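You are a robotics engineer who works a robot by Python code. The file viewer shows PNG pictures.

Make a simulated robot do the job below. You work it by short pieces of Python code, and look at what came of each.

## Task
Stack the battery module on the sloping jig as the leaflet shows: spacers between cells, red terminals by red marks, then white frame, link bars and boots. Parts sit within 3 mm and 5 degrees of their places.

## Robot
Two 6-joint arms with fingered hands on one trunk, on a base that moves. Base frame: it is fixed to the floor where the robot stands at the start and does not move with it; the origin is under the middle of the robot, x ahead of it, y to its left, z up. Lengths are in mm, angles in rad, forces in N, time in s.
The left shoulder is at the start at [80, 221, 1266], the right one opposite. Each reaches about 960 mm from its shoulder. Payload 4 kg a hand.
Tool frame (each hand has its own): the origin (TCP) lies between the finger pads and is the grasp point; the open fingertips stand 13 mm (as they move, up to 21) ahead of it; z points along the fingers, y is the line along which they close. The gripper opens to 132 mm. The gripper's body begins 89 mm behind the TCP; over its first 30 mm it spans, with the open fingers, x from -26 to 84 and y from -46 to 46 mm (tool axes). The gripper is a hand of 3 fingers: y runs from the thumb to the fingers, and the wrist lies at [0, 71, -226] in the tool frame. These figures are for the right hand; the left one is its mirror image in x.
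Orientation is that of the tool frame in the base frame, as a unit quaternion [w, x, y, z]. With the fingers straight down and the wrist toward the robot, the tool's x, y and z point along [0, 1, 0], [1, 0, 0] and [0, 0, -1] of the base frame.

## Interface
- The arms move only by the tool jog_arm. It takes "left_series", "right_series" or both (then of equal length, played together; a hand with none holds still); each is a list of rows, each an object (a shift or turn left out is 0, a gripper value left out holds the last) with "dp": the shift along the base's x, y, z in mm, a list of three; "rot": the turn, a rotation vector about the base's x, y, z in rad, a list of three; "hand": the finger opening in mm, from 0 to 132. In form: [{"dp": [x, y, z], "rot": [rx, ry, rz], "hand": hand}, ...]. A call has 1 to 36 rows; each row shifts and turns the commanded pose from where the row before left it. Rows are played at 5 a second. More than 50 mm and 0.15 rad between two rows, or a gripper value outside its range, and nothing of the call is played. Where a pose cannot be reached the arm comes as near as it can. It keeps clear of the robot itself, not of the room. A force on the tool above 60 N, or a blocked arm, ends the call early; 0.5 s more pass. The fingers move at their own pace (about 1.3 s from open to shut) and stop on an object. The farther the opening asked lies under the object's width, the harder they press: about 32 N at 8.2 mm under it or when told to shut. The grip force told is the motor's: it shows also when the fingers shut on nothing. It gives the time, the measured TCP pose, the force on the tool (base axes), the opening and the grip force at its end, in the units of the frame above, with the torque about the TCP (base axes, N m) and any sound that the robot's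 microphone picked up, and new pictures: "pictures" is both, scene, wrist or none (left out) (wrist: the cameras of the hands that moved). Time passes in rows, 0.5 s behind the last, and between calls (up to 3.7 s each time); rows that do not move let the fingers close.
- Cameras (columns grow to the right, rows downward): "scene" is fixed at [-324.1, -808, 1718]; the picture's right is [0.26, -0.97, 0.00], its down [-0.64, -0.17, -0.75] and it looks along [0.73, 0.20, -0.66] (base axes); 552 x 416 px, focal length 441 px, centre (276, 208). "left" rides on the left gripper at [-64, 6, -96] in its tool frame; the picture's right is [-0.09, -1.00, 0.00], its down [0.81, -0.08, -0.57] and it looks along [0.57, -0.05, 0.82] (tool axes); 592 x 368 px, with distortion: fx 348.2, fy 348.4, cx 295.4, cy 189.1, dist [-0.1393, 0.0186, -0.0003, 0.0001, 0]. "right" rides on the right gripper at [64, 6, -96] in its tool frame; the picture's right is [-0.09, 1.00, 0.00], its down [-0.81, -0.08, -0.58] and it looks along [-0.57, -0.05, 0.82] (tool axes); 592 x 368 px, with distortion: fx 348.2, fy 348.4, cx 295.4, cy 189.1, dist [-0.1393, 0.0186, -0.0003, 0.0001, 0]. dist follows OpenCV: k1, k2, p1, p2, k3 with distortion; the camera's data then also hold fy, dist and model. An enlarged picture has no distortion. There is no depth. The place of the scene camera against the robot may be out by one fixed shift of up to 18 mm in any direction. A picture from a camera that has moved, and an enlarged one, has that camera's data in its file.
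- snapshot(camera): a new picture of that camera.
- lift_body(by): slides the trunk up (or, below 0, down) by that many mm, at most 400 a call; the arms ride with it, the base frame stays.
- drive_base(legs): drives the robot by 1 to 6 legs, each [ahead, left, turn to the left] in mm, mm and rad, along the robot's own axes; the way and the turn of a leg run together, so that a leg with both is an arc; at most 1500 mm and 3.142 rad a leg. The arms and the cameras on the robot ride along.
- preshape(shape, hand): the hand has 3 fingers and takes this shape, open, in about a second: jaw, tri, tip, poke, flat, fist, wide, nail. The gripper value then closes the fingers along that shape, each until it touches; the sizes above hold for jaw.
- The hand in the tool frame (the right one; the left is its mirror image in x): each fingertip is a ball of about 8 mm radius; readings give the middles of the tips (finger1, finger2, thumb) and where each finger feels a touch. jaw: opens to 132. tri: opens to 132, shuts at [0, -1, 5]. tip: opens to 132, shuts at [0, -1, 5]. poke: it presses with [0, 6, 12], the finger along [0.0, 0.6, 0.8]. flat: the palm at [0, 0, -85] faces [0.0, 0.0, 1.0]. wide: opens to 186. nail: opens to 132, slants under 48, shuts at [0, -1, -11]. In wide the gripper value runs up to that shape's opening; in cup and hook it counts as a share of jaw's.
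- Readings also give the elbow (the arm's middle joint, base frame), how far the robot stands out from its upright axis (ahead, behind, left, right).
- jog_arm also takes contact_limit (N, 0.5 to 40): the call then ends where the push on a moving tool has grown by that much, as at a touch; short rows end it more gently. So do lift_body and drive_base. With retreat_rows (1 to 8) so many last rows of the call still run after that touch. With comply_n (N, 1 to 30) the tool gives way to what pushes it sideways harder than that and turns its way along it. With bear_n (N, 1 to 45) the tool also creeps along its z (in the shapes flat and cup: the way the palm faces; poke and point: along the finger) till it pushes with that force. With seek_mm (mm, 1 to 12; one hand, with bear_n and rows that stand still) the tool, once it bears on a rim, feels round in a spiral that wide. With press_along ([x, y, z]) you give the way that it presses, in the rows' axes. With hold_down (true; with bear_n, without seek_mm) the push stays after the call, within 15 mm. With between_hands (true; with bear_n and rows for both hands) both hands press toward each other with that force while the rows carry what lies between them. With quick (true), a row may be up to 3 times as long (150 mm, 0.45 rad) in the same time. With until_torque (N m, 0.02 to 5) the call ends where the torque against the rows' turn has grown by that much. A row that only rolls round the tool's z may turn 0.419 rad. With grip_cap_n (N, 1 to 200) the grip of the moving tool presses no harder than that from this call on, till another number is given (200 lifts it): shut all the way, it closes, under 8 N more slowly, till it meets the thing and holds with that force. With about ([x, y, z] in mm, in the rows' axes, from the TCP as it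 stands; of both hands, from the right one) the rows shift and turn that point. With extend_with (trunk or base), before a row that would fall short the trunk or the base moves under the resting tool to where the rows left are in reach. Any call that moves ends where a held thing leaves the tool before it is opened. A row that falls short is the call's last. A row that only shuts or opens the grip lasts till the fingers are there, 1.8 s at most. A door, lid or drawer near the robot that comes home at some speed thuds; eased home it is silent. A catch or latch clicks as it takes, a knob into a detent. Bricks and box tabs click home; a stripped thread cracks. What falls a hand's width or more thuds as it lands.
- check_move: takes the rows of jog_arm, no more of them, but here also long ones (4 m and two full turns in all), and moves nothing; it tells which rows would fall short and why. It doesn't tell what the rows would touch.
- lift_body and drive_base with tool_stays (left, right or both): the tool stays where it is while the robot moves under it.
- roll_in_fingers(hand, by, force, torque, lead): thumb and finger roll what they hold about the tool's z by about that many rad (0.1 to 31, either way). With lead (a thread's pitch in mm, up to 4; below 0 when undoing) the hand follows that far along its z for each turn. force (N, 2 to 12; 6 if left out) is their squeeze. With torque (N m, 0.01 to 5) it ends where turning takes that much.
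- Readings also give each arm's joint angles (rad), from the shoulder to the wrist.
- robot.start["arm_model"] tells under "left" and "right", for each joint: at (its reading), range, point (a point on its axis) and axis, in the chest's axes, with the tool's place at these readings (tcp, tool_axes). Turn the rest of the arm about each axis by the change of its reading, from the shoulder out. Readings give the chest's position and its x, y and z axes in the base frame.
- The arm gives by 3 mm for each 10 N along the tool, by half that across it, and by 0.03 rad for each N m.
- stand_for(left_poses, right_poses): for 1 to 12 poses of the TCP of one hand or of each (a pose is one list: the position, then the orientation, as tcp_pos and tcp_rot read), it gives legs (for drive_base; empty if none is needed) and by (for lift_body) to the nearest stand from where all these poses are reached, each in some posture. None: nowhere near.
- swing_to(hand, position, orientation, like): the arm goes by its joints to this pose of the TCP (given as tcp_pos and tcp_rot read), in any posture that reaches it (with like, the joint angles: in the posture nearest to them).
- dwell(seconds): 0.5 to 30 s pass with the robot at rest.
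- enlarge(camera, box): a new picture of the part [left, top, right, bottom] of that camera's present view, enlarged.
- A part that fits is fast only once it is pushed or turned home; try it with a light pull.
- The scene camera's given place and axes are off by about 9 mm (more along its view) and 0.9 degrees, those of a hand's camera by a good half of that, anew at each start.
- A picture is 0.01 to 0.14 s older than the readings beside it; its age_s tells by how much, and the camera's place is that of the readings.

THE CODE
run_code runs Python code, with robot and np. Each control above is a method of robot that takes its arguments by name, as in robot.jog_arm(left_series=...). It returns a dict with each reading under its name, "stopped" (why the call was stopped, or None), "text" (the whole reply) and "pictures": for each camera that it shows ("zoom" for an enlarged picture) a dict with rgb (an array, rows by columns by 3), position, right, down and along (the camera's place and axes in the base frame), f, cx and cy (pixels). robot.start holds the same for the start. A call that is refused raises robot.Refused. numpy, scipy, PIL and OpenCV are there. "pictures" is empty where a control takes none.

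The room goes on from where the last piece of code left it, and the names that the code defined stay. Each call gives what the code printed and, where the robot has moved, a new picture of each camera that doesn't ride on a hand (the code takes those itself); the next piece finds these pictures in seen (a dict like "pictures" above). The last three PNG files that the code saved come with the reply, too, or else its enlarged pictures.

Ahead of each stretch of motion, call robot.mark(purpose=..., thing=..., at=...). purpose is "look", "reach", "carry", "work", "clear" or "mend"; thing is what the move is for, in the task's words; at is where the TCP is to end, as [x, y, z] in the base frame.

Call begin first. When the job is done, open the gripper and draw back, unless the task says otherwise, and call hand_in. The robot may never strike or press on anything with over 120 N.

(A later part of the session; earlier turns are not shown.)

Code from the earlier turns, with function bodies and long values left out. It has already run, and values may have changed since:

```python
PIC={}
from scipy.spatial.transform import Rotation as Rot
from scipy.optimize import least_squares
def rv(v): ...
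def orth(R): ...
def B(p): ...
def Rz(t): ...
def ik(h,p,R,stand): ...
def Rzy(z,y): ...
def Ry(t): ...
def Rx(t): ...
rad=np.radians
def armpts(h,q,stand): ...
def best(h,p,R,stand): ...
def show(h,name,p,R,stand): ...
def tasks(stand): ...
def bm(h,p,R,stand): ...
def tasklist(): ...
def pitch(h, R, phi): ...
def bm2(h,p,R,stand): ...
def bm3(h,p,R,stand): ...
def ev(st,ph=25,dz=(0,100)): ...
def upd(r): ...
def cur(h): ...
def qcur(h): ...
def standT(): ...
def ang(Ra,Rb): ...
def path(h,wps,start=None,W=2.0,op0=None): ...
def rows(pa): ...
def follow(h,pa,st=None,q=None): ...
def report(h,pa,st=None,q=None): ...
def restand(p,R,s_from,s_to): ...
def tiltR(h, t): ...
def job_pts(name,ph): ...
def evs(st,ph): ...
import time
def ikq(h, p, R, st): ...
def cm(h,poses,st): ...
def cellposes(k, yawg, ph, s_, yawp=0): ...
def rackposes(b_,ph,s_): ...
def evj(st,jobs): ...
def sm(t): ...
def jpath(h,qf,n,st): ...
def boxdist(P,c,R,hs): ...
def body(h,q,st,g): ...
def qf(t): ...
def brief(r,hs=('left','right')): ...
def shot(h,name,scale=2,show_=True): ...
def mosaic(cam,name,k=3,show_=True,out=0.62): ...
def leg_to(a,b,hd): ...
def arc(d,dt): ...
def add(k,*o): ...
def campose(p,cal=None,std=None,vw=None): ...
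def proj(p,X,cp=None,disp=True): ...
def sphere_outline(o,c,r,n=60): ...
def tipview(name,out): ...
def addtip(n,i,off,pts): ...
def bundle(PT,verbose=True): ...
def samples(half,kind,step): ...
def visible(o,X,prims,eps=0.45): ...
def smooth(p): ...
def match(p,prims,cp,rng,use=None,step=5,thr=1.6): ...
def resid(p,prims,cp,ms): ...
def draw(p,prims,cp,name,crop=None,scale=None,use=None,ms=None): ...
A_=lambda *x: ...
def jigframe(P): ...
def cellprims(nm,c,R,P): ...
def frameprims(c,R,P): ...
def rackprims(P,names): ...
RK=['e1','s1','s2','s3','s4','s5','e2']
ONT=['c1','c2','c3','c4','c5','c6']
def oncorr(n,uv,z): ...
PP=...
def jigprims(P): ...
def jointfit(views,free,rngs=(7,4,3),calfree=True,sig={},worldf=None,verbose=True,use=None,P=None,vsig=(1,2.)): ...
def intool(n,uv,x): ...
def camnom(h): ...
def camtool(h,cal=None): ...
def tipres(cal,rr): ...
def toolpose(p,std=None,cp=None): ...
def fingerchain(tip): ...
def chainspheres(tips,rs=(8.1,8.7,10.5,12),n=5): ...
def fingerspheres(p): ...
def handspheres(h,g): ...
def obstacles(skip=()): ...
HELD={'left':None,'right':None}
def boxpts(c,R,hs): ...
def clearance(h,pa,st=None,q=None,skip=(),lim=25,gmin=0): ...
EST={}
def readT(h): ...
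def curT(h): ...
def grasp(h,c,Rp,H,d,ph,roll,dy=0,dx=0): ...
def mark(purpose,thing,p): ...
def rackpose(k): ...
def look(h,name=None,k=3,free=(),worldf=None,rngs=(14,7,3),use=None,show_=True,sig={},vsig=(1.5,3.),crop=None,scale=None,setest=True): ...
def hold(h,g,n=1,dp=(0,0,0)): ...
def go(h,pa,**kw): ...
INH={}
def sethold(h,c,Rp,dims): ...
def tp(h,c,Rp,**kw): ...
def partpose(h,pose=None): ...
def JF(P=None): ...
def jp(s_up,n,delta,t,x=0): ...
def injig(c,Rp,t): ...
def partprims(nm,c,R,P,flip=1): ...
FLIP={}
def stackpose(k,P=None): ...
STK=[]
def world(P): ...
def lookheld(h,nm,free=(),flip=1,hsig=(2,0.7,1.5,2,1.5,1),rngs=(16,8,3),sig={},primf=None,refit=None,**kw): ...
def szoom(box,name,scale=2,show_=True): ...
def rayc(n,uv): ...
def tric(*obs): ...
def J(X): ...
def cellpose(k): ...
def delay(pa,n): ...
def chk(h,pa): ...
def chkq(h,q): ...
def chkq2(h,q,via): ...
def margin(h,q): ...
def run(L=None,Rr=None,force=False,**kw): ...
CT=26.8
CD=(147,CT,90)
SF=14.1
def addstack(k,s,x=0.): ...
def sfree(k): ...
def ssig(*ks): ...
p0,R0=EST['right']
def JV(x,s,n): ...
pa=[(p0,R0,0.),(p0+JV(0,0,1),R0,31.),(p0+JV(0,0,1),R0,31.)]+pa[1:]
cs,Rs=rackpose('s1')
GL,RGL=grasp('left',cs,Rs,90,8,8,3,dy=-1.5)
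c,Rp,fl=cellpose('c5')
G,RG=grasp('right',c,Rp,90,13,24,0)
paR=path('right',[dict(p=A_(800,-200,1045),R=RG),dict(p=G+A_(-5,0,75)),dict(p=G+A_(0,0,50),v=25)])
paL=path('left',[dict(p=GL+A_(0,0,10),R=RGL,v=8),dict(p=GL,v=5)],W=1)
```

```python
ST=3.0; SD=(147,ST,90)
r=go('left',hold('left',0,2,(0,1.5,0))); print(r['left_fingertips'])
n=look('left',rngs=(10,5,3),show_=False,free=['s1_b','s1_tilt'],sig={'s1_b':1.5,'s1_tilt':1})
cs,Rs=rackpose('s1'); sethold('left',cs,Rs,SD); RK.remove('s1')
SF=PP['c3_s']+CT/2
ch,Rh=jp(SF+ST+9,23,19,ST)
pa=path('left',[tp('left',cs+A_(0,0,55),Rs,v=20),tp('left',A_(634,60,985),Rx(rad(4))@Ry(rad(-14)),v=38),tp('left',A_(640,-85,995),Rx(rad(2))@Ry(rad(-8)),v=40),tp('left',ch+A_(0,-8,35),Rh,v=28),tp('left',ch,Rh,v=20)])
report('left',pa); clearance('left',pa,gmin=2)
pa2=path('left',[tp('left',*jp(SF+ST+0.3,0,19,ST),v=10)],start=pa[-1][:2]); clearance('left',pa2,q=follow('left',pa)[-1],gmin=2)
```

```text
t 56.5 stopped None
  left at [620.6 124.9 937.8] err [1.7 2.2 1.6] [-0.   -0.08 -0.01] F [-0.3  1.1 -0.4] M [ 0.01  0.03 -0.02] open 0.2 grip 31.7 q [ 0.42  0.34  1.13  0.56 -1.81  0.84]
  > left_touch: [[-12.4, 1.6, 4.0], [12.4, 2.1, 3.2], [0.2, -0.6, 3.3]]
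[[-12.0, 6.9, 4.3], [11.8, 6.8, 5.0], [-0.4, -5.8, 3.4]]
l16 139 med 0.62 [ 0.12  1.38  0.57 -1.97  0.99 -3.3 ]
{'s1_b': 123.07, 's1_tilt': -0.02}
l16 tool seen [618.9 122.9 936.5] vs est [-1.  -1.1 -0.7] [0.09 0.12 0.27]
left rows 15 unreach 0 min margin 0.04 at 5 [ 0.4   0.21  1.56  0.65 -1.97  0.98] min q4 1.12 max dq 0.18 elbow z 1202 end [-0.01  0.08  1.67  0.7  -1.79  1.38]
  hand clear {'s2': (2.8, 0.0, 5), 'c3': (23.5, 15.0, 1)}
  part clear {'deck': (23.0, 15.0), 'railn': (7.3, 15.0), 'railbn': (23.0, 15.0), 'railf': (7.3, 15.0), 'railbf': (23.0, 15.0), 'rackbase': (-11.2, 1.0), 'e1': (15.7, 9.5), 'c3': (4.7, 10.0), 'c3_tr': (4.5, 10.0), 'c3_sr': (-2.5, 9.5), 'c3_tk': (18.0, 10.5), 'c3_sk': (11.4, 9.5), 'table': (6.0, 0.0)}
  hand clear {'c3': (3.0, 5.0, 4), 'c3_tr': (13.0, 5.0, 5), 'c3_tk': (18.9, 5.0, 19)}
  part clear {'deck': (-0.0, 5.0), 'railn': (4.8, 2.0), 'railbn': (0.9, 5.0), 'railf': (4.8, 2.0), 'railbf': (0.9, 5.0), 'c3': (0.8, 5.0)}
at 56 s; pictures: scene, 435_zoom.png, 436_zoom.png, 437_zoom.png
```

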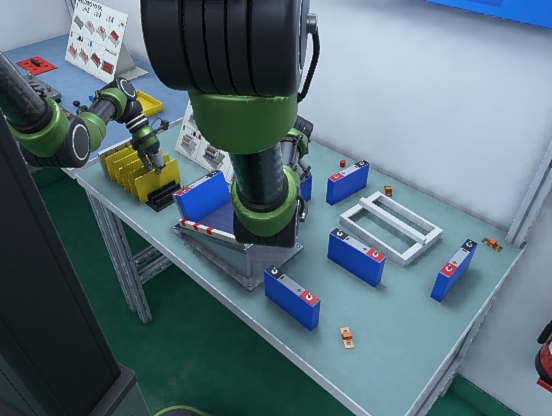

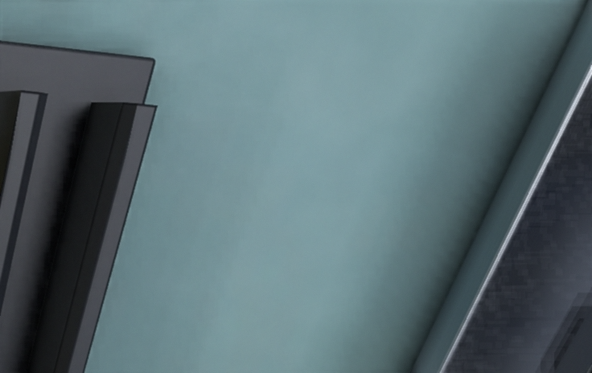

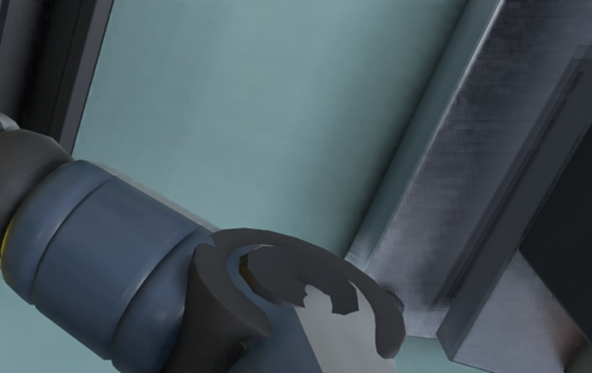

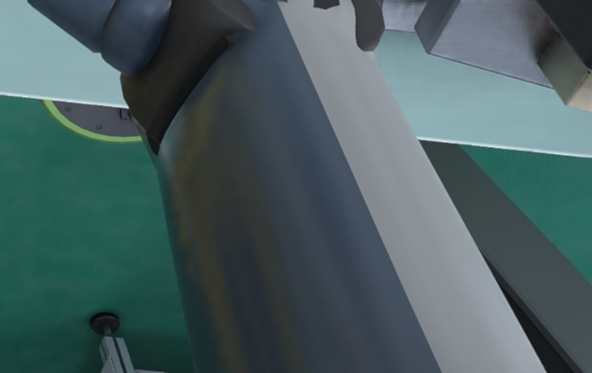

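```python
from scipy.optimize import minimize
def evalpath(h,pa,O,hp,st,q0,i0=0,i1=None,g=None):
    mm=9;cl=99;q=q0
    fine=[]
    for a,b in zip(pa[:-1],pa[1:]): fine+=[a,((a[0]+b[0])/2,orth(a[1]+b[1]),a[2])]
    fine.append(pa[-1])
    for i,(p,R,gg) in enumerate(fine):
        x=ikq(h,p,R,st)
        if x is None: mm=min(mm,-0.5); continue
        q=x+2*np.pi*np.round((q-x)/2/np.pi); mm=min(mm,margin(h,q),(q[2]-0.3)*0.6,-q[4]-0.12)
    pts=[]
    for p,R,gg in fine[2*i0:(None if i1 is None else 2*i1)]:
        c,r=handspheres(h,g if g is not None else gg); P=np.c_[c@R.T+p,r]
        pts.append(P if hp is None else np.vstack([P,np.c_[hp@R.T+p,np.zeros(len(hp))]]))
    pts=np.vstack(pts)
    for o in O: cl=min(cl,(boxdist(pts[:,:3],*o)-pts[:,3]).min())
    return mm,cl
def optvia(h,pre,vias,post,skip=(),want=(0.14,18),i0=2,i1=-2,g=None,start=None,q0=None,st=None,iters=350,W=2.0):
    """tunes the via poses (shift and turn about the hand) for joint margin, clearance and a short way"""
    st=st or standT(); q0=qcur(h) if q0 is None else q0
    allp=np.array([w['p'] for w in pre+vias+post]); lo,hi=allp.min(0)-260,allp.max(0)+260
    O=[o for k,o in obstacles(skip).items() if boxdist(allp,*o).min()<330]
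    hp=None
    if HELD[h]:
        c,R,hs=HELD[h]; gg=[np.linspace(-1,1,max(2,int(x/7)+1)) for x in hs]; L=np.array(np.meshgrid(*gg)).reshape(3,-1).T; L=L[((np.abs(L)==1).sum(1)>=2)]; hp=c+(L*hs)@R.T
    def mk(x):
        return pre+[{**w,'p':w['p']+x[6*i:6*i+3]*100,'R':rv(x[6*i+3:6*i+6]*0.6)@w['R']} for i,w in enumerate(vias)]+post
    def cost(x):
        pa=path(h,mk(x),start=start,W=W); mm,cl=evalpath(h,pa,O,hp,st,q0,i0,i1,g)
        ln=sum(np.linalg.norm(a[0]-b[0])+120*ang(a[1],b[1]) for a,b in zip(pa[:-1],pa[1:]))
        return 30*max(0,want[0]-mm)+0.15*max(0,want[1]-cl)+ln/400+0.15*(x@x)
    rng=np.random.default_rng(0); x=np.zeros(6*len(vias)); f=cost(x); s=0.15
    for it in range(iters):
        y=x+s*rng.normal(size=len(x))*(rng.random(len(x))<0.5); fy=cost(y)
        if fy<f: x,f=y,fy; s=min(s*1.3,0.3)
        else: s=max(s*0.96,0.02)
    pa=path(h,mk(x),start=start,W=W); print('opt',evalpath(h,pa,O,hp,st,q0,i0,i1,g),(x.reshape(-1,6)*[100,100,100,34,34,34]).round())
    return pa
t0=time.time()
pa=optvia('left',[tp('left',cs+A_(0,0,52),Rs,v=20)],[tp('left',A_(650,50,1005),Rx(rad(6))@Ry(rad(-16)),v=40),tp('left',A_(650,-80,1022),Rx(rad(2))@Ry(rad(-10)),v=40)],[tp('left',ch+A_(0,-10,35),Rh,v=30),tp('left',ch,Rh,v=20)],i0=4,i1=-3,g=2,want=(0.1,15))
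print(time.time()-t0); report('left',pa); clearance('left',pa,gmin=2)
```

```text
opt (np.float64(0.1000788907350505), np.float64(15.394218356569697)) [[ 41. -26.  -7.   8.  -7.  15.]
 [ 18.   6.   1.  -8.   2.   1.]]
8.074856281280518
left rows 17 unreach 0 min margin 0.10 at 3 [ 0.42  0.32  1.28  0.58 -1.91  0.91] min q4 1.12 max dq 0.18 elbow z 1201 end [-0.01  0.08  1.67  0.7  -1.79  1.38]
  hand clear {'s2': (2.8, 0.0, 5), 'c3': (23.5, 17.0, 1)}
  part clear {'deck': (23.0, 17.0), 'railn': (7.3, 17.0), 'railbn': (23.0, 17.0), 'railf': (7.3, 17.0), 'railbf': (23.0, 17.0), 'rackbase': (-11.4, 1.0), 'c3': (9.6, 17.0), 'c3_tr': (24.1, 10.5), 'c3_sr': (15.4, 10.5), 'table': (6.0, 0.0)}
at 56 s; pictures: none, as the robot has not moved
```

```python
pa=optvia('left',[tp('left',cs+A_(0,0,58),Rs,v=20)],[tp('left',A_(690,25,1000),Rz(0.2)@Rx(rad(12))@Ry(rad(-22)),v=40),tp('left',A_(668,-76,1024),Rx(rad(-5))@Ry(rad(-9)),v=40)],[tp('left',ch+A_(0,-10,35),Rh,v=30),tp('left',ch,Rh,v=20)],i0=4,i1=-3,g=2,want=(0.08,16),iters=250)
mark('carry','first spacer',tp('left',*jp(SF+ST,0,19,ST))['p'])
r=go('left',pa)
n=lookheld('left','s1',hsig=(0.7,0.7,0.5,2,0.5,1),free=['c3_s'],sig={'c3_s':0.3})
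z=szoom([165,135,260,230],'sa',show_=False); W0=world(PP); W0.update(partprims('s1',*partpose('left'),PP)); draw(z,W0,campose(z),'sa')
```

```text
opt (np.float64(0.0801287876936998), np.float64(16.730197877472868)) [[ 3. -3. -4. -2. -0.  4.]
 [12. 12. -8. -0.  2. -0.]]
t 61.1 stopped None
  left at [ 640.6  -96.1 1004.8] err [0.9 2.  0. ] [-0.22 -0.   -0.17] F [ 0.   0.4 -0.7] M [-0.01  0.02 -0.02] open 0.2 grip 31.7 q [-0.01  0.08  1.68  0.7  -1.79  1.38]
  > left_touch: [[-11.8, 1.7, 4.6], [11.3, 2.3, 4.7], [-0.5, -1.9, 2.0]]
l17 87 med 0.36 [-0.37  0.7   0.83 -0.13  0.79 -0.69]
{'c3_s': 27.85}
held 53 med 0.48 [-1.3   0.16  0.77  0.41  0.73 -0.45]
l17 tool seen [ 638.8  -95.9 1003.9] vs est [-1.4  1.  -1. ] [-0.25 -0.02 -0.03]
x -3.13 s_up 50.91 n 23.76 rot [19.16  0.79 -0.36]
at 61 s; pictures: scene, l17.png, sa.png
```

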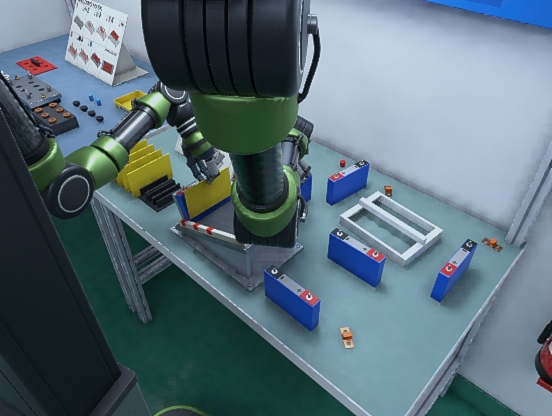

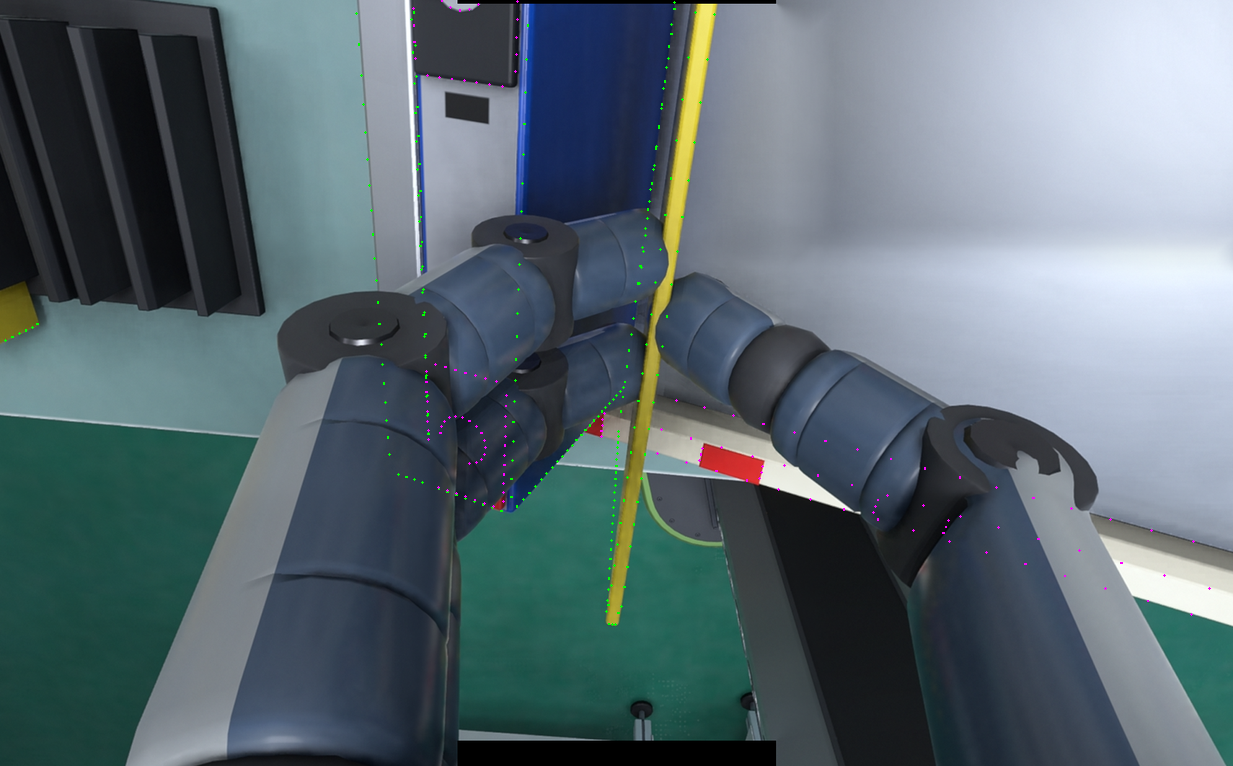

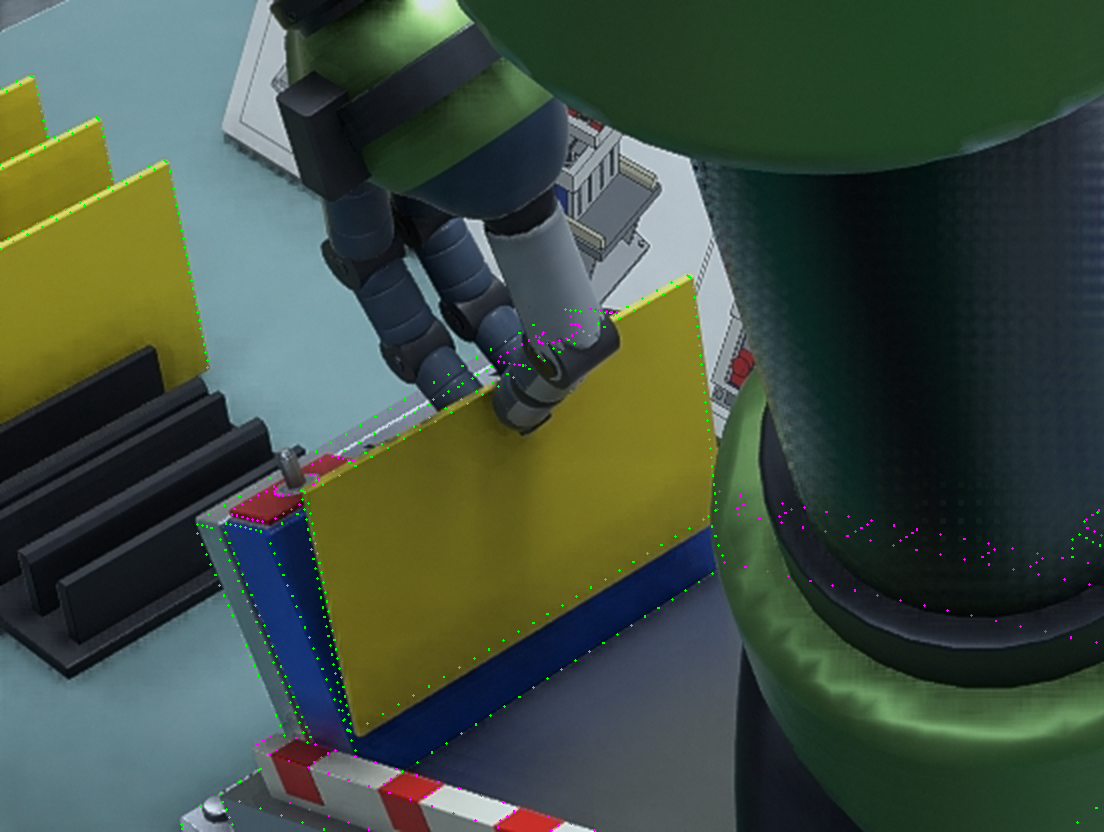

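```python
def fitheld(h,nm,views,flip=1,x0=None,hsig=(1.5,0.7,1,3,1,1),rngs=(20,10,5,3),primf=None,show=()):
    c0,R0=partpose(h); dims=INH[h][2]; top=A_(0,0,dims[2]-8); piv=c0+R0@top
    primf=primf or (lambda c,R,P:partprims(nm,c,R,P,flip)); W0=world(PP); isheld=lambda k:k==nm or k.startswith(nm+'_')
    def pose(x): R=R0@rv(rad(x[3:])); return piv+R0@x[:3]-R@top,R
    x=np.zeros(6) if x0 is None else A_(*x0); xp=x.copy(); cps={n:campose(PIC[n]) for n in views}
    for rng in rngs:
        MS={n:match(PIC[n],{**W0,**primf(*pose(x),PP)},cps[n],rng*(0.6 if PIC[n]['cam']=='scene' else 1),isheld,step=3) for n in views}; cc=max(1.,rng/4)
        def res(x,raw=False):
            pr=primf(*pose(x),PP); e=[resid(PIC[n],pr,cps[n],MS[n]) for n in views]
            if raw: return e
            e=np.concatenate(e); return np.r_[np.sign(e)*cc*np.sqrt(np.log1p((e/cc)**2))/1.6,(x-xp)/np.array(hsig)]
        x=least_squares(res,x,method='lm').x
    print('fit',[(len(e),round(float(np.median(np.abs(e))),2)) for e in res(x,True) if len(e)],x.round(2)); sethold(h,*pose(x),dims); print(injig(*partpose(h),dims[1]))
    for n in show: draw(PIC[n],{**W0,**primf(*pose(x),PP)},cps[n],n,scale=0.5 if PIC[n]['cam']!='scene' else 1.6)
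fitheld('left','s1',['l17','sa'],x0=(0,0,0,-3,0,0),show=['l17','sa'])
```

```text
fit [(75, 0.3), (114, 0.19)] [ 0.12 -0.29  0.19 -2.43  0.07 -0.1 ]
x -3.14 s_up 54.57 n 22.83 rot [16.73  0.88 -0.43]
at 61 s; pictures: l17.png, sa.png
```

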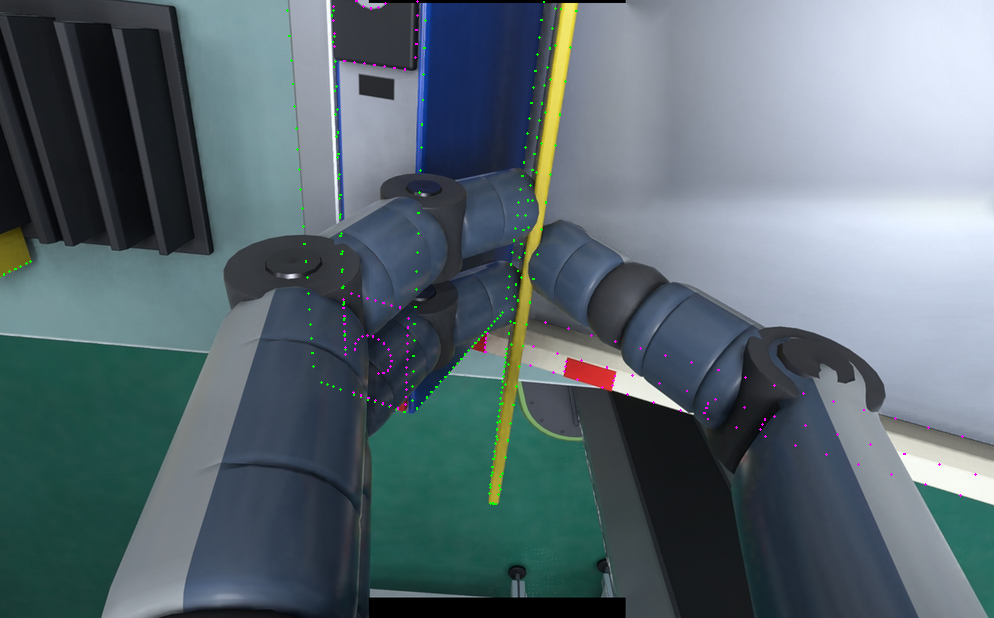

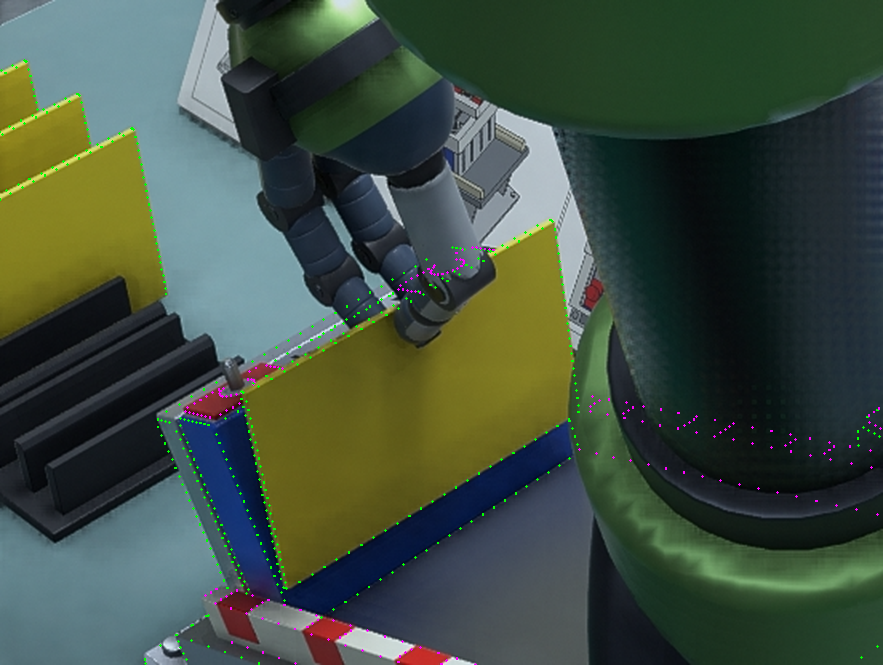

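```python
SF=PP['c3_s']+CT/2
pa=path('left',[tp('left',*jp(SF+ST+3,17,19,ST),v=6),tp('left',*jp(SF+ST+0.6,5,19,ST),v=5),tp('left',*jp(SF+ST,-2.0,19,ST),v=3)],W=0.8)
clearance('left',pa,gmin=0)
r=go('left',pa,contact_limit=3); print(injig(*partpose('left'),ST))
n=look('left',show_=False,rngs=(10,5,3)); z=szoom([165,135,260,230],'sa',show_=False)
fitheld('left','s1',[n,'sa'],rngs=(10,5,3),show=[n,'sa'])
```

```text
hand clear {'c3': (1.7, 7.0, 5), 'c3_tr': (12.8, 7.0, 5), 'c3_tk': (17.7, 7.0, 19)}
  part clear {'deck': (-2.0, 7.0), 'railn': (4.0, 1.5), 'railbn': (0.9, 6.0), 'railf': (4.8, 2.5), 'railbf': (0.9, 6.0), 'c3': (0.7, 6.0)}
t 63.3 stopped stopped in row 7 (left hand): the force on the tool changed by as much as was asked; the commanded pose now lies on the row's line, as far along as the tool got
  left at [643.1 -99.4 980.8] err [ 2.4 -0.9  3.6] [ 0.16 -0.04 -0.02] F [-1.2  0.4  0.6] M [-0.02 -0.03 -0.01] open 0.3 grip 31.9 q [-0.04  0.06  1.63  0.66 -1.7   1.35]
  > left_touch: [[-12.1, 2.2, 3.7], [11.1, 2.5, 4.9], [-0.4, -1.9, 2.9]]
x 2.41 s_up 46.18 n 1.11 rot [19.16 -0.04 -0.03]
l18 91 med 0.37 [-0.37  0.79  0.91 -1.26  0.82 -1.33]
{}
l18 tool seen [641.5 -98.8 979.1] vs est [-1.6  0.7 -1.7] [-0.07  0.22  0.17]
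fit [(76, 0.25), (107, 0.2)] [-0.17 -0.07  0.31  0.11  0.06  0.22]
x 0.26 s_up 45.05 n 0.03 rot [19.19  0.16  0.4 ]
at 63 s; pictures: scene, l18.png, sa.png
```

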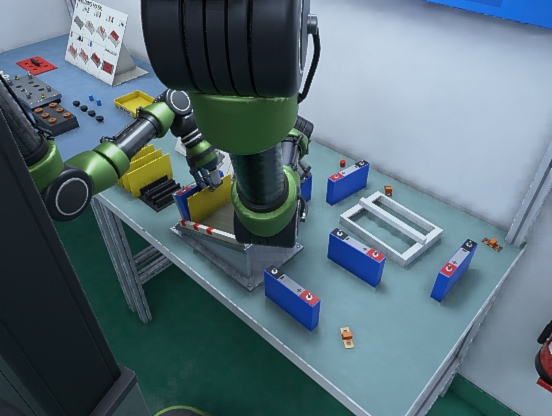

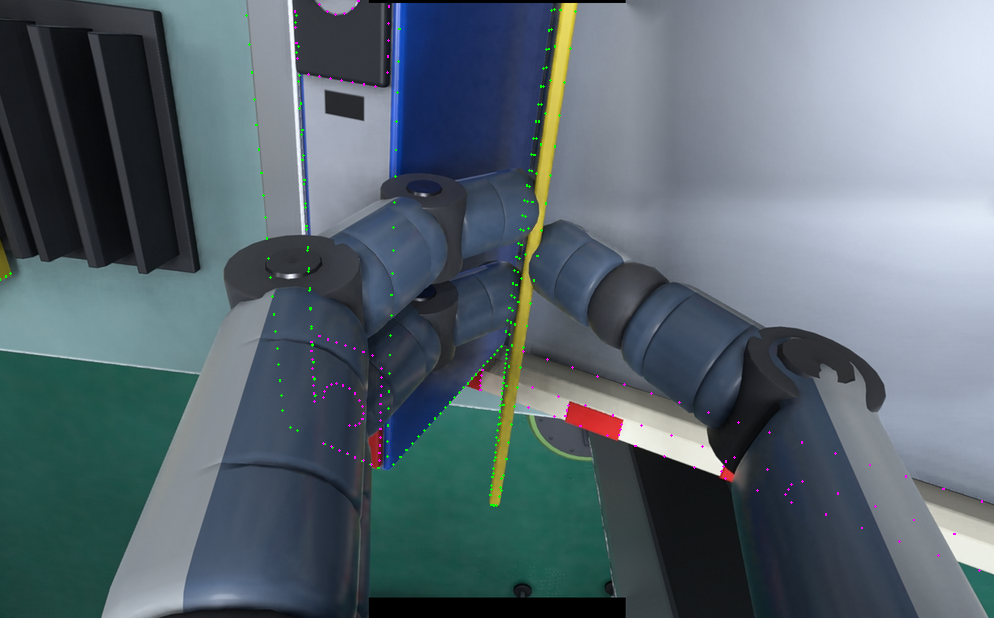

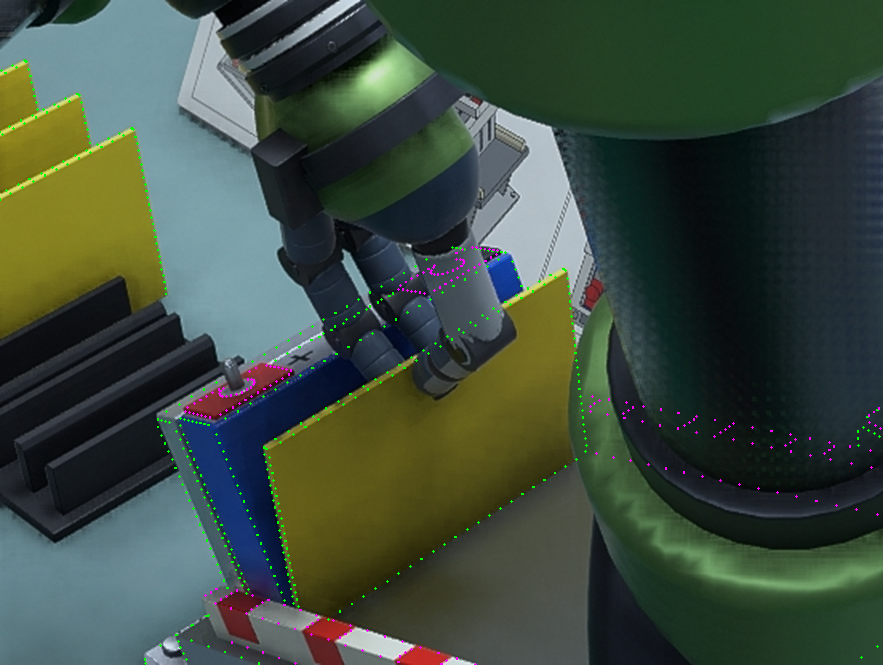

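```python
nr=look('right',free=['c5_a','c5_b','c5_yaw'],sig={'c5_a':0.7,'c5_b':0.7,'c5_yaw':0.5})
c,Rp,fl=cellpose('c5'); G,RG=grasp('right',c,Rp,90,13,24,0)
paR=path('right',[dict(p=G+A_(0,0,12),R=RG,v=15,g=42),dict(p=G,v=8)],W=1.5)
def spacer_release(nxt):
    p0,R0=EST['left']; HELD['left']=None
    pre=[dict(p=p0+JV(0,-1,6),v=5),dict(p=p0+JV(0,-11,16),v=6),dict(p=p0+JV(0,-19,30),v=10)]
    cs,Rs=rackpose(nxt); GL,RGL=grasp('left',cs,Rs,90,9,8,1.5,dy=-2) if nxt[0]=='s' else grasp('left',cs,Rs,90,11.5,15,8,dy=-1.5)
    top=p0+JV(0,-22,48)
    pa=path('left',pre+[dict(p=top+A_(10,25,4),R=pitch('left',R0,rad(3)),v=25),dict(p=(top+GL)/2+A_(20,30,35),R=pitch('left',RGL,rad(10)),g=15 if nxt[0]=='s' else 25),dict(p=GL+A_(0,-12,45),R=pitch('left',RGL,rad(3))),dict(p=GL+A_(0,0,26),R=RGL,v=18)],W=1.3,op0=9.)
    return [(p0,R0,0.),(p0+JV(0,0.5,1.5),R0,9.),(p0+JV(0,0.5,1.5),R0,9.)]+pa[1:],GL
paL,GL=spacer_release('s2')
report('left',paL); clearance('left',paL); clearance('right',paR)
```

```text
r19 244 med 0.88 [ 1.04  1.43  0.06  0.96  1.69 -2.12]
{'c5_a': 840.92, 'c5_b': -215.41, 'c5_yaw': 1.75}
r19 tool seen [ 837.9 -217.1  975. ] vs est [-1.7 -0.9  0.8] [ 0.06  0.04 -0.25]
left rows 17 unreach 0 min margin 0.10 at 15 [ 0.48  0.37  1.2   0.62 -1.91  0.83] min q4 1.04 max dq 0.13 elbow z 1206 end [ 0.49  0.44  1.04  0.57 -1.87  0.79]
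  hand clear {'s2': (11.9, 17.0, 0), 's3': (20.0, 17.0, 1), 'c3': (1.8, 6.0, 0), 'c3_tr': (14.3, 0.0, 5), 'c3_tk': (15.8, 6.0, 15)}
  hand clear {'c5': (8.4, 4.0, 30), 'c5_tr': (20.0, 4.0, 0), 'c5_tk': (20.3, 3.0, 15)}
at 63 s; pictures: r19.png
```

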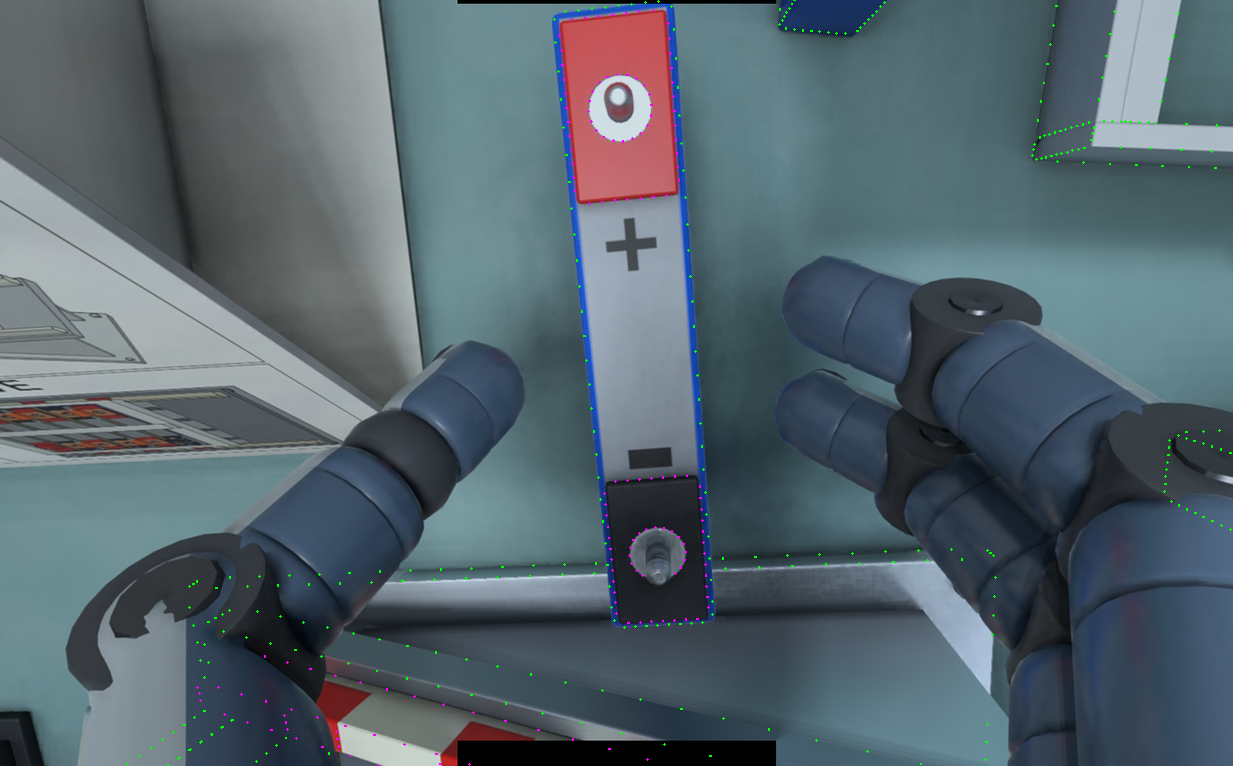

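```python
G,RG=grasp('right',c,Rp,90,13,24,0,dy=0.5)
paR=delay(path('right',[dict(p=G+A_(0,0,12),R=RG,v=15,g=42),dict(p=G,v=8)],W=1.5),8)
mark('clear','first spacer',paL[-1][0])
r=run(L=paL,Rr=paR); addstack('s1',SF+ST/2+0.3)
mark('reach','second cell',G)
r=go('right',hold('right',0,2))
z=szoom([165,135,260,230],'sa',show_=False)
jointfit(['sa'],sfree('s1'),rngs=(8,4,3),calfree=False,sig=ssig('s1'),use=lambda k:k=='s1'); draw(z,world(PP),campose(z),'sa')
```

```text
t 68.0 stopped None
  left at [621.  160.2 960.1] err [ 1.6 -1.4 -0.7] [-0.02 -0.46 -0.33] F [ 0.   0.1 -0.5] M [ 0.   -0.03  0.06] open 16.4 grip 0.1 q [ 0.48  0.42  1.07  0.57 -1.88  0.79]
  right at [ 841.  -215.9  923.6] err [ 2.  -0.4 -0.9] [ 0.04 -0.16 -0.35] F [ 0.8 -0.  -0.7] M [ 0.   -0.03  0.01] open 41.8 grip 0.1 q [-0.31  0.35  1.02  0.58 -0.73  1.69]
t 69.6 stopped None
  right at [ 840.2 -216.   922.1] err [-0.  -0.3 -1.8] [ 0.07 -0.17 -0.49] F [0.7 0.1 0.1] M [-0.08  0.02 -0.07] open 23.6 grip 31.9 q [-0.31  0.35  1.02  0.57 -0.73  1.7 ]
  > left_mean force: [0.18, -0.08, 0.06]
  > right_mean force: [0.24, -0.2, 0.08]
  > right_touch: [[11.4, 12.2, 5.5], [-12.2, 13.9, 5.2], [0.6, -13.7, 3.1]]
sa 125 med 0.24 
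{'s1_x': 0.13, 's1_s': 42.39, 's1_n': 0.12, 's1_rx': 0.4, 's1_ry': -0.19, 's1_rz': -0.46}
at 70 s; pictures: scene, sa.png
```

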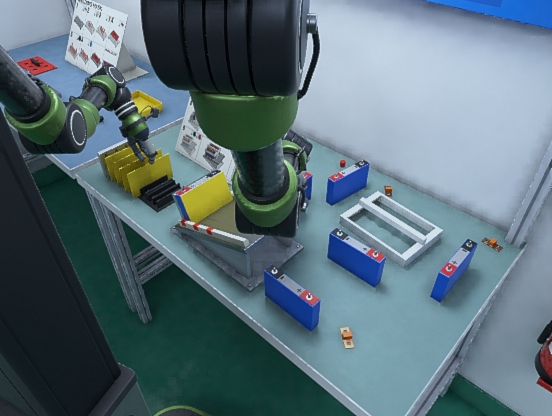

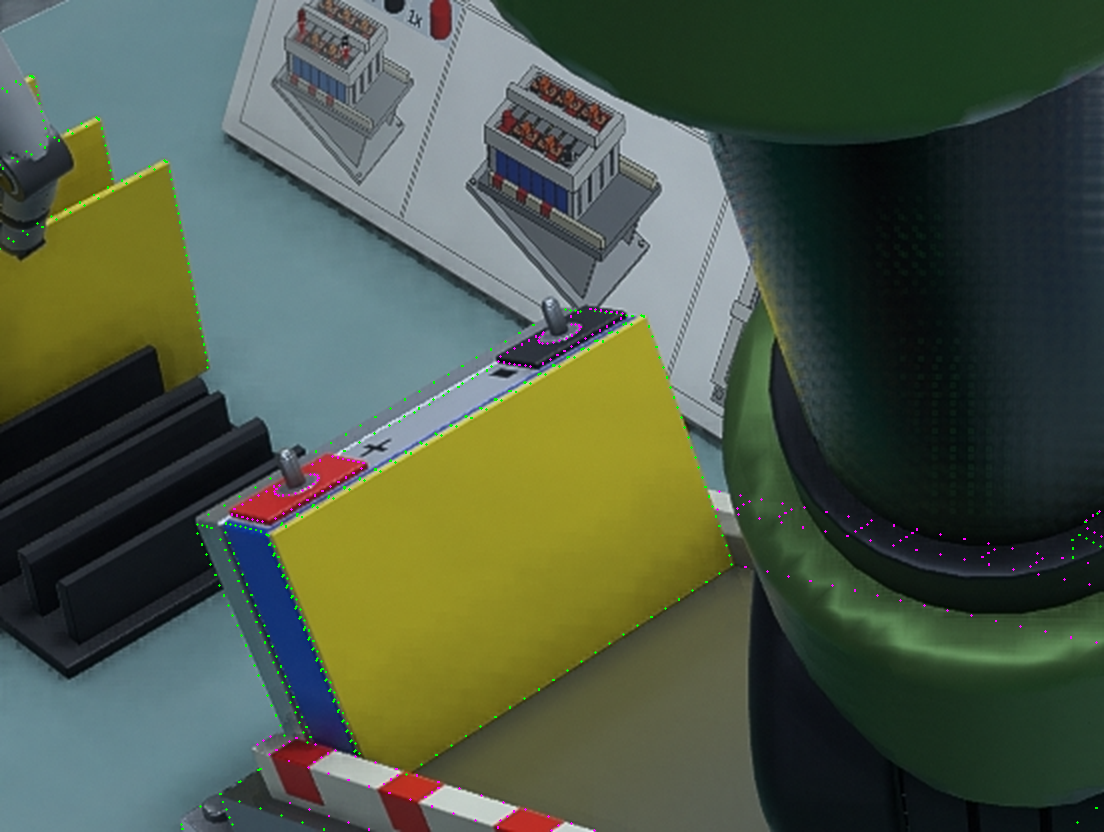

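```python
def face(k): return PP[k+'_s']+{'c':CT,'s':ST,'e':14.}[k[0]]/2
def take_cell(k):
    c,Rp,fl=cellpose(k); sethold('right',c,Rp,CD); ONT.remove(k); FLIP[k]=fl; return c,Rp,fl
c,Rp,fl=take_cell('c5'); SF=face('s1'); ch,Rh=jp(SF+CT+9,24,17.5,CT)
pa=optvia('right',[tp('right',c+A_(0,0,50),Rp,v=25)],[tp('right',A_(830,-205,975),Rp),tp('right',A_(720,-175,975),Rh)],[tp('right',ch+JV(0,14,22),Rh,v=35),tp('right',ch,Rh,v=18)],g=25,i0=3,i1=-3,want=(0.15,18),iters=200)
report('right',pa); clearance('right',pa,gmin=25)
mark('carry','second cell',tp('right',*jp(SF+CT,0,17.5,CT))['p'])
r=go('right',pa)
n=lookheld('right','c5',flip=fl,free=['s1_s','s1_rx'],sig={'s1_s':0.5,'s1_rx':0.3},hsig=(1,1,1,0.7,0.5,1))
```

```text
opt (np.float64(0.41609645230429476), np.float64(18.530289451754996)) [[ 6.  9. -3. -2.  0. -1.]
 [ 3.  1. -7.  2. -0.  0.]]
right rows 14 unreach 0 min margin 0.49 at 14 [-0.8   0.19  1.49 -0.01 -0.94  2.51] min q4 0.99 max dq 0.10 elbow z 1213 end [-0.8   0.19  1.49 -0.01 -0.94  2.51]
  hand clear {'s1': (22.1, 14.0, 30)}
  part clear {'deck': (24.0, 14.0), 'railn': (8.1, 14.0), 'railbn': (24.0, 14.0), 'railf': (8.1, 14.0), 'railbf': (24.0, 14.0), 'c3': (13.4, 14.0), 's1': (9.5, 14.0), 'table': (0.0, 0.0)}
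t 72.9 stopped None
  right at [ 642.  -108.6 1007. ] err [1.8 0.3 0.3] [ 0.01 -0.02 -0.15] F [ 0.3 -1.4 -7.5] M [0.   0.04 0.02] open 23.2 grip 32.1 q [-0.81  0.18  1.5  -0.01 -0.95  2.52]
  > right_touch: [[11.5, 12.6, 4.8], [-12.8, 14.0, 5.1], [-0.7, -13.4, 3.5]]
r20 192 med 0.84 [ 0.78  1.22 -0.69 -0.79  3.18  0.17]
{'s1_s': 42.03, 's1_rx': -0.01}
held 95 med 0.83 [ 0.49 -0.94 -0.59 -0.04  0.68  0.49]
r20 tool seen [ 640.1 -108.  1008.4] vs est [-1.2  0.7  1.6] [-0.02  0.21 -0.17]
x -0.76 s_up 80.37 n 25.08 rot [17.44  0.84  0.47]
at 73 s; pictures: scene, r20.png
```

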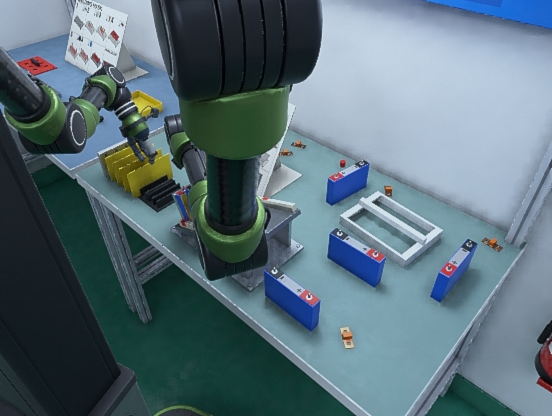

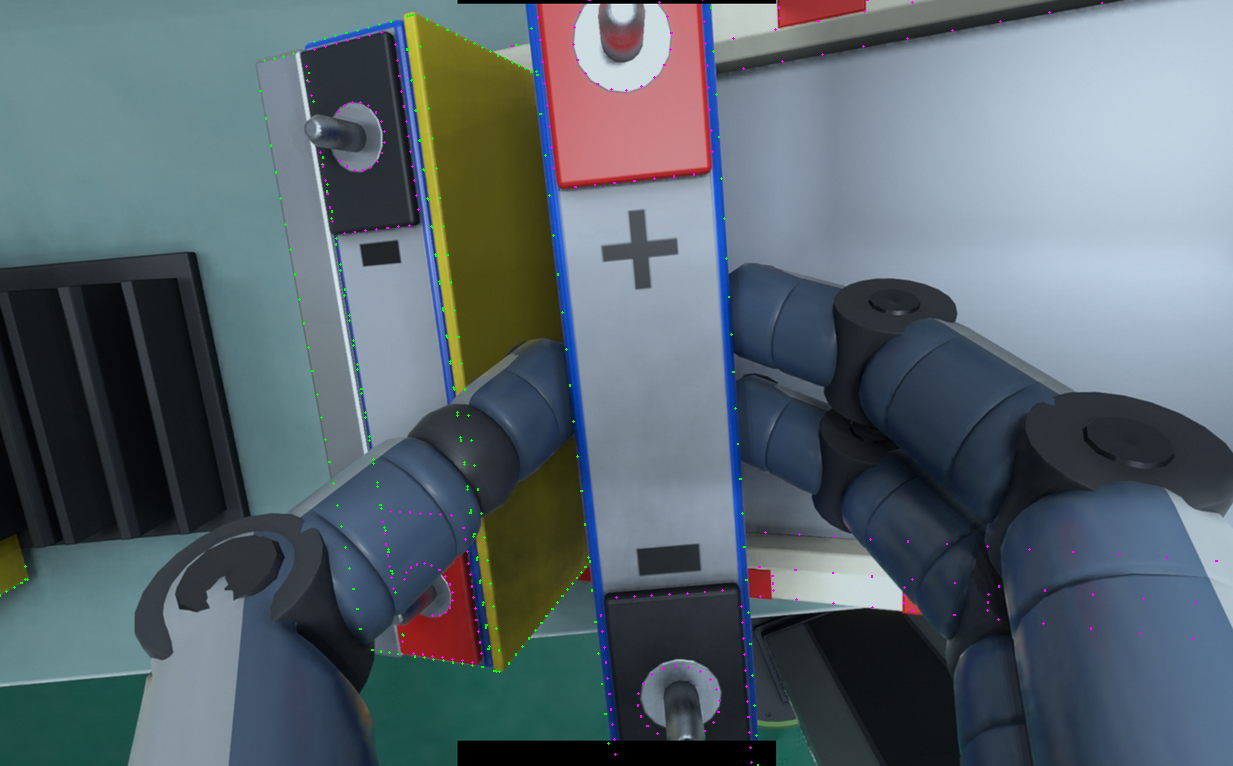

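```python
fitheld('right','c5',['r20'],flip=fl,hsig=(1.5,1,1.5,0.7,1,1.5),rngs=(14,14,8,8,4))
W0=world(PP); W0.update(partprims('c5',*partpose('right'),PP,fl)); draw(PIC['r20'],W0,campose(PIC['r20']),'a',(800,0,1300,1236),0.8)
print(INH['right'][0],np.degrees(Rot.from_matrix(pitch('right',tiltR('right',0),rad(24))@INH['right'][1]).as_rotvec()))
```

```text
fit [(107, 0.77)] [ 0.26 -0.22 -1.23 -0.23 -0.71  0.23]
x 0.56 s_up 80.52 n 23.78 rot [17.22  0.1   0.58]
[-31.74   1.07  75.08] [-0.26 -0.03  0.71]
at 73 s; pictures: a.png
```

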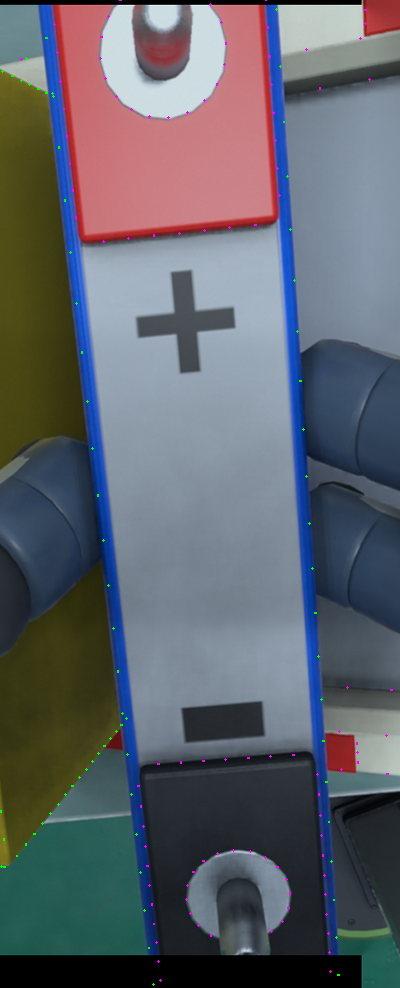

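```python
CINH=(INH['right'][0].copy(),INH['right'][1].copy())
def place_cell(SF):
    pa=path('right',[tp('right',*jp(SF+CT+2.5,15,17.5,CT),v=6),tp('right',*jp(SF+CT+0.3,5,17.5,CT),v=5),tp('right',*jp(SF+CT,-3.5,17.5,CT),v=3.5)],W=0.8)
    r=go('right',pa,contact_limit=9); print(injig(*partpose('right'),CT)); return r
r=place_cell(44.0)
n=look('right',rngs=(10,5,3),show_=False); fitheld('right','c5',[n],flip=fl,hsig=(1,1,1,0.7,1,1),rngs=(10,8,4),show=[n])
```

```text
t 74.9 stopped None
  right at [ 640.  -109.1  981.5] err [0.6 0.  1.9] [ 0.05 -0.32  0.04] F [ 2.3 -1.2 -0.9] M [-0.09  0.02  0.02] open 23.3 grip 31.8 q [-0.81  0.18  1.43 -0.03 -0.86  2.54]
  > right_touch: [[11.4, 12.6, 4.6], [-12.4, 13.3, 5.7], [0.2, -13.7, 3.0]]
x 0.35 s_up 71.20 n -2.41 rot [17.5  0.   0. ]
r21 150 med 0.87 [ 0.04  0.83  0.46 -1.95  2.65  0.09]
{}
r21 tool seen [ 638.9 -107.9  982.2] vs est [-0.8  1.2  1.5] [ 0.03 -0.08  0.06]
fit [(106, 1.0)] [ 0.16  0.14  0.1  -0.3   0.79 -0.11]
x -1.33 s_up 70.92 n -0.51 rot [17.23  0.7   0.04]
at 75 s; pictures: scene, r21.png
```

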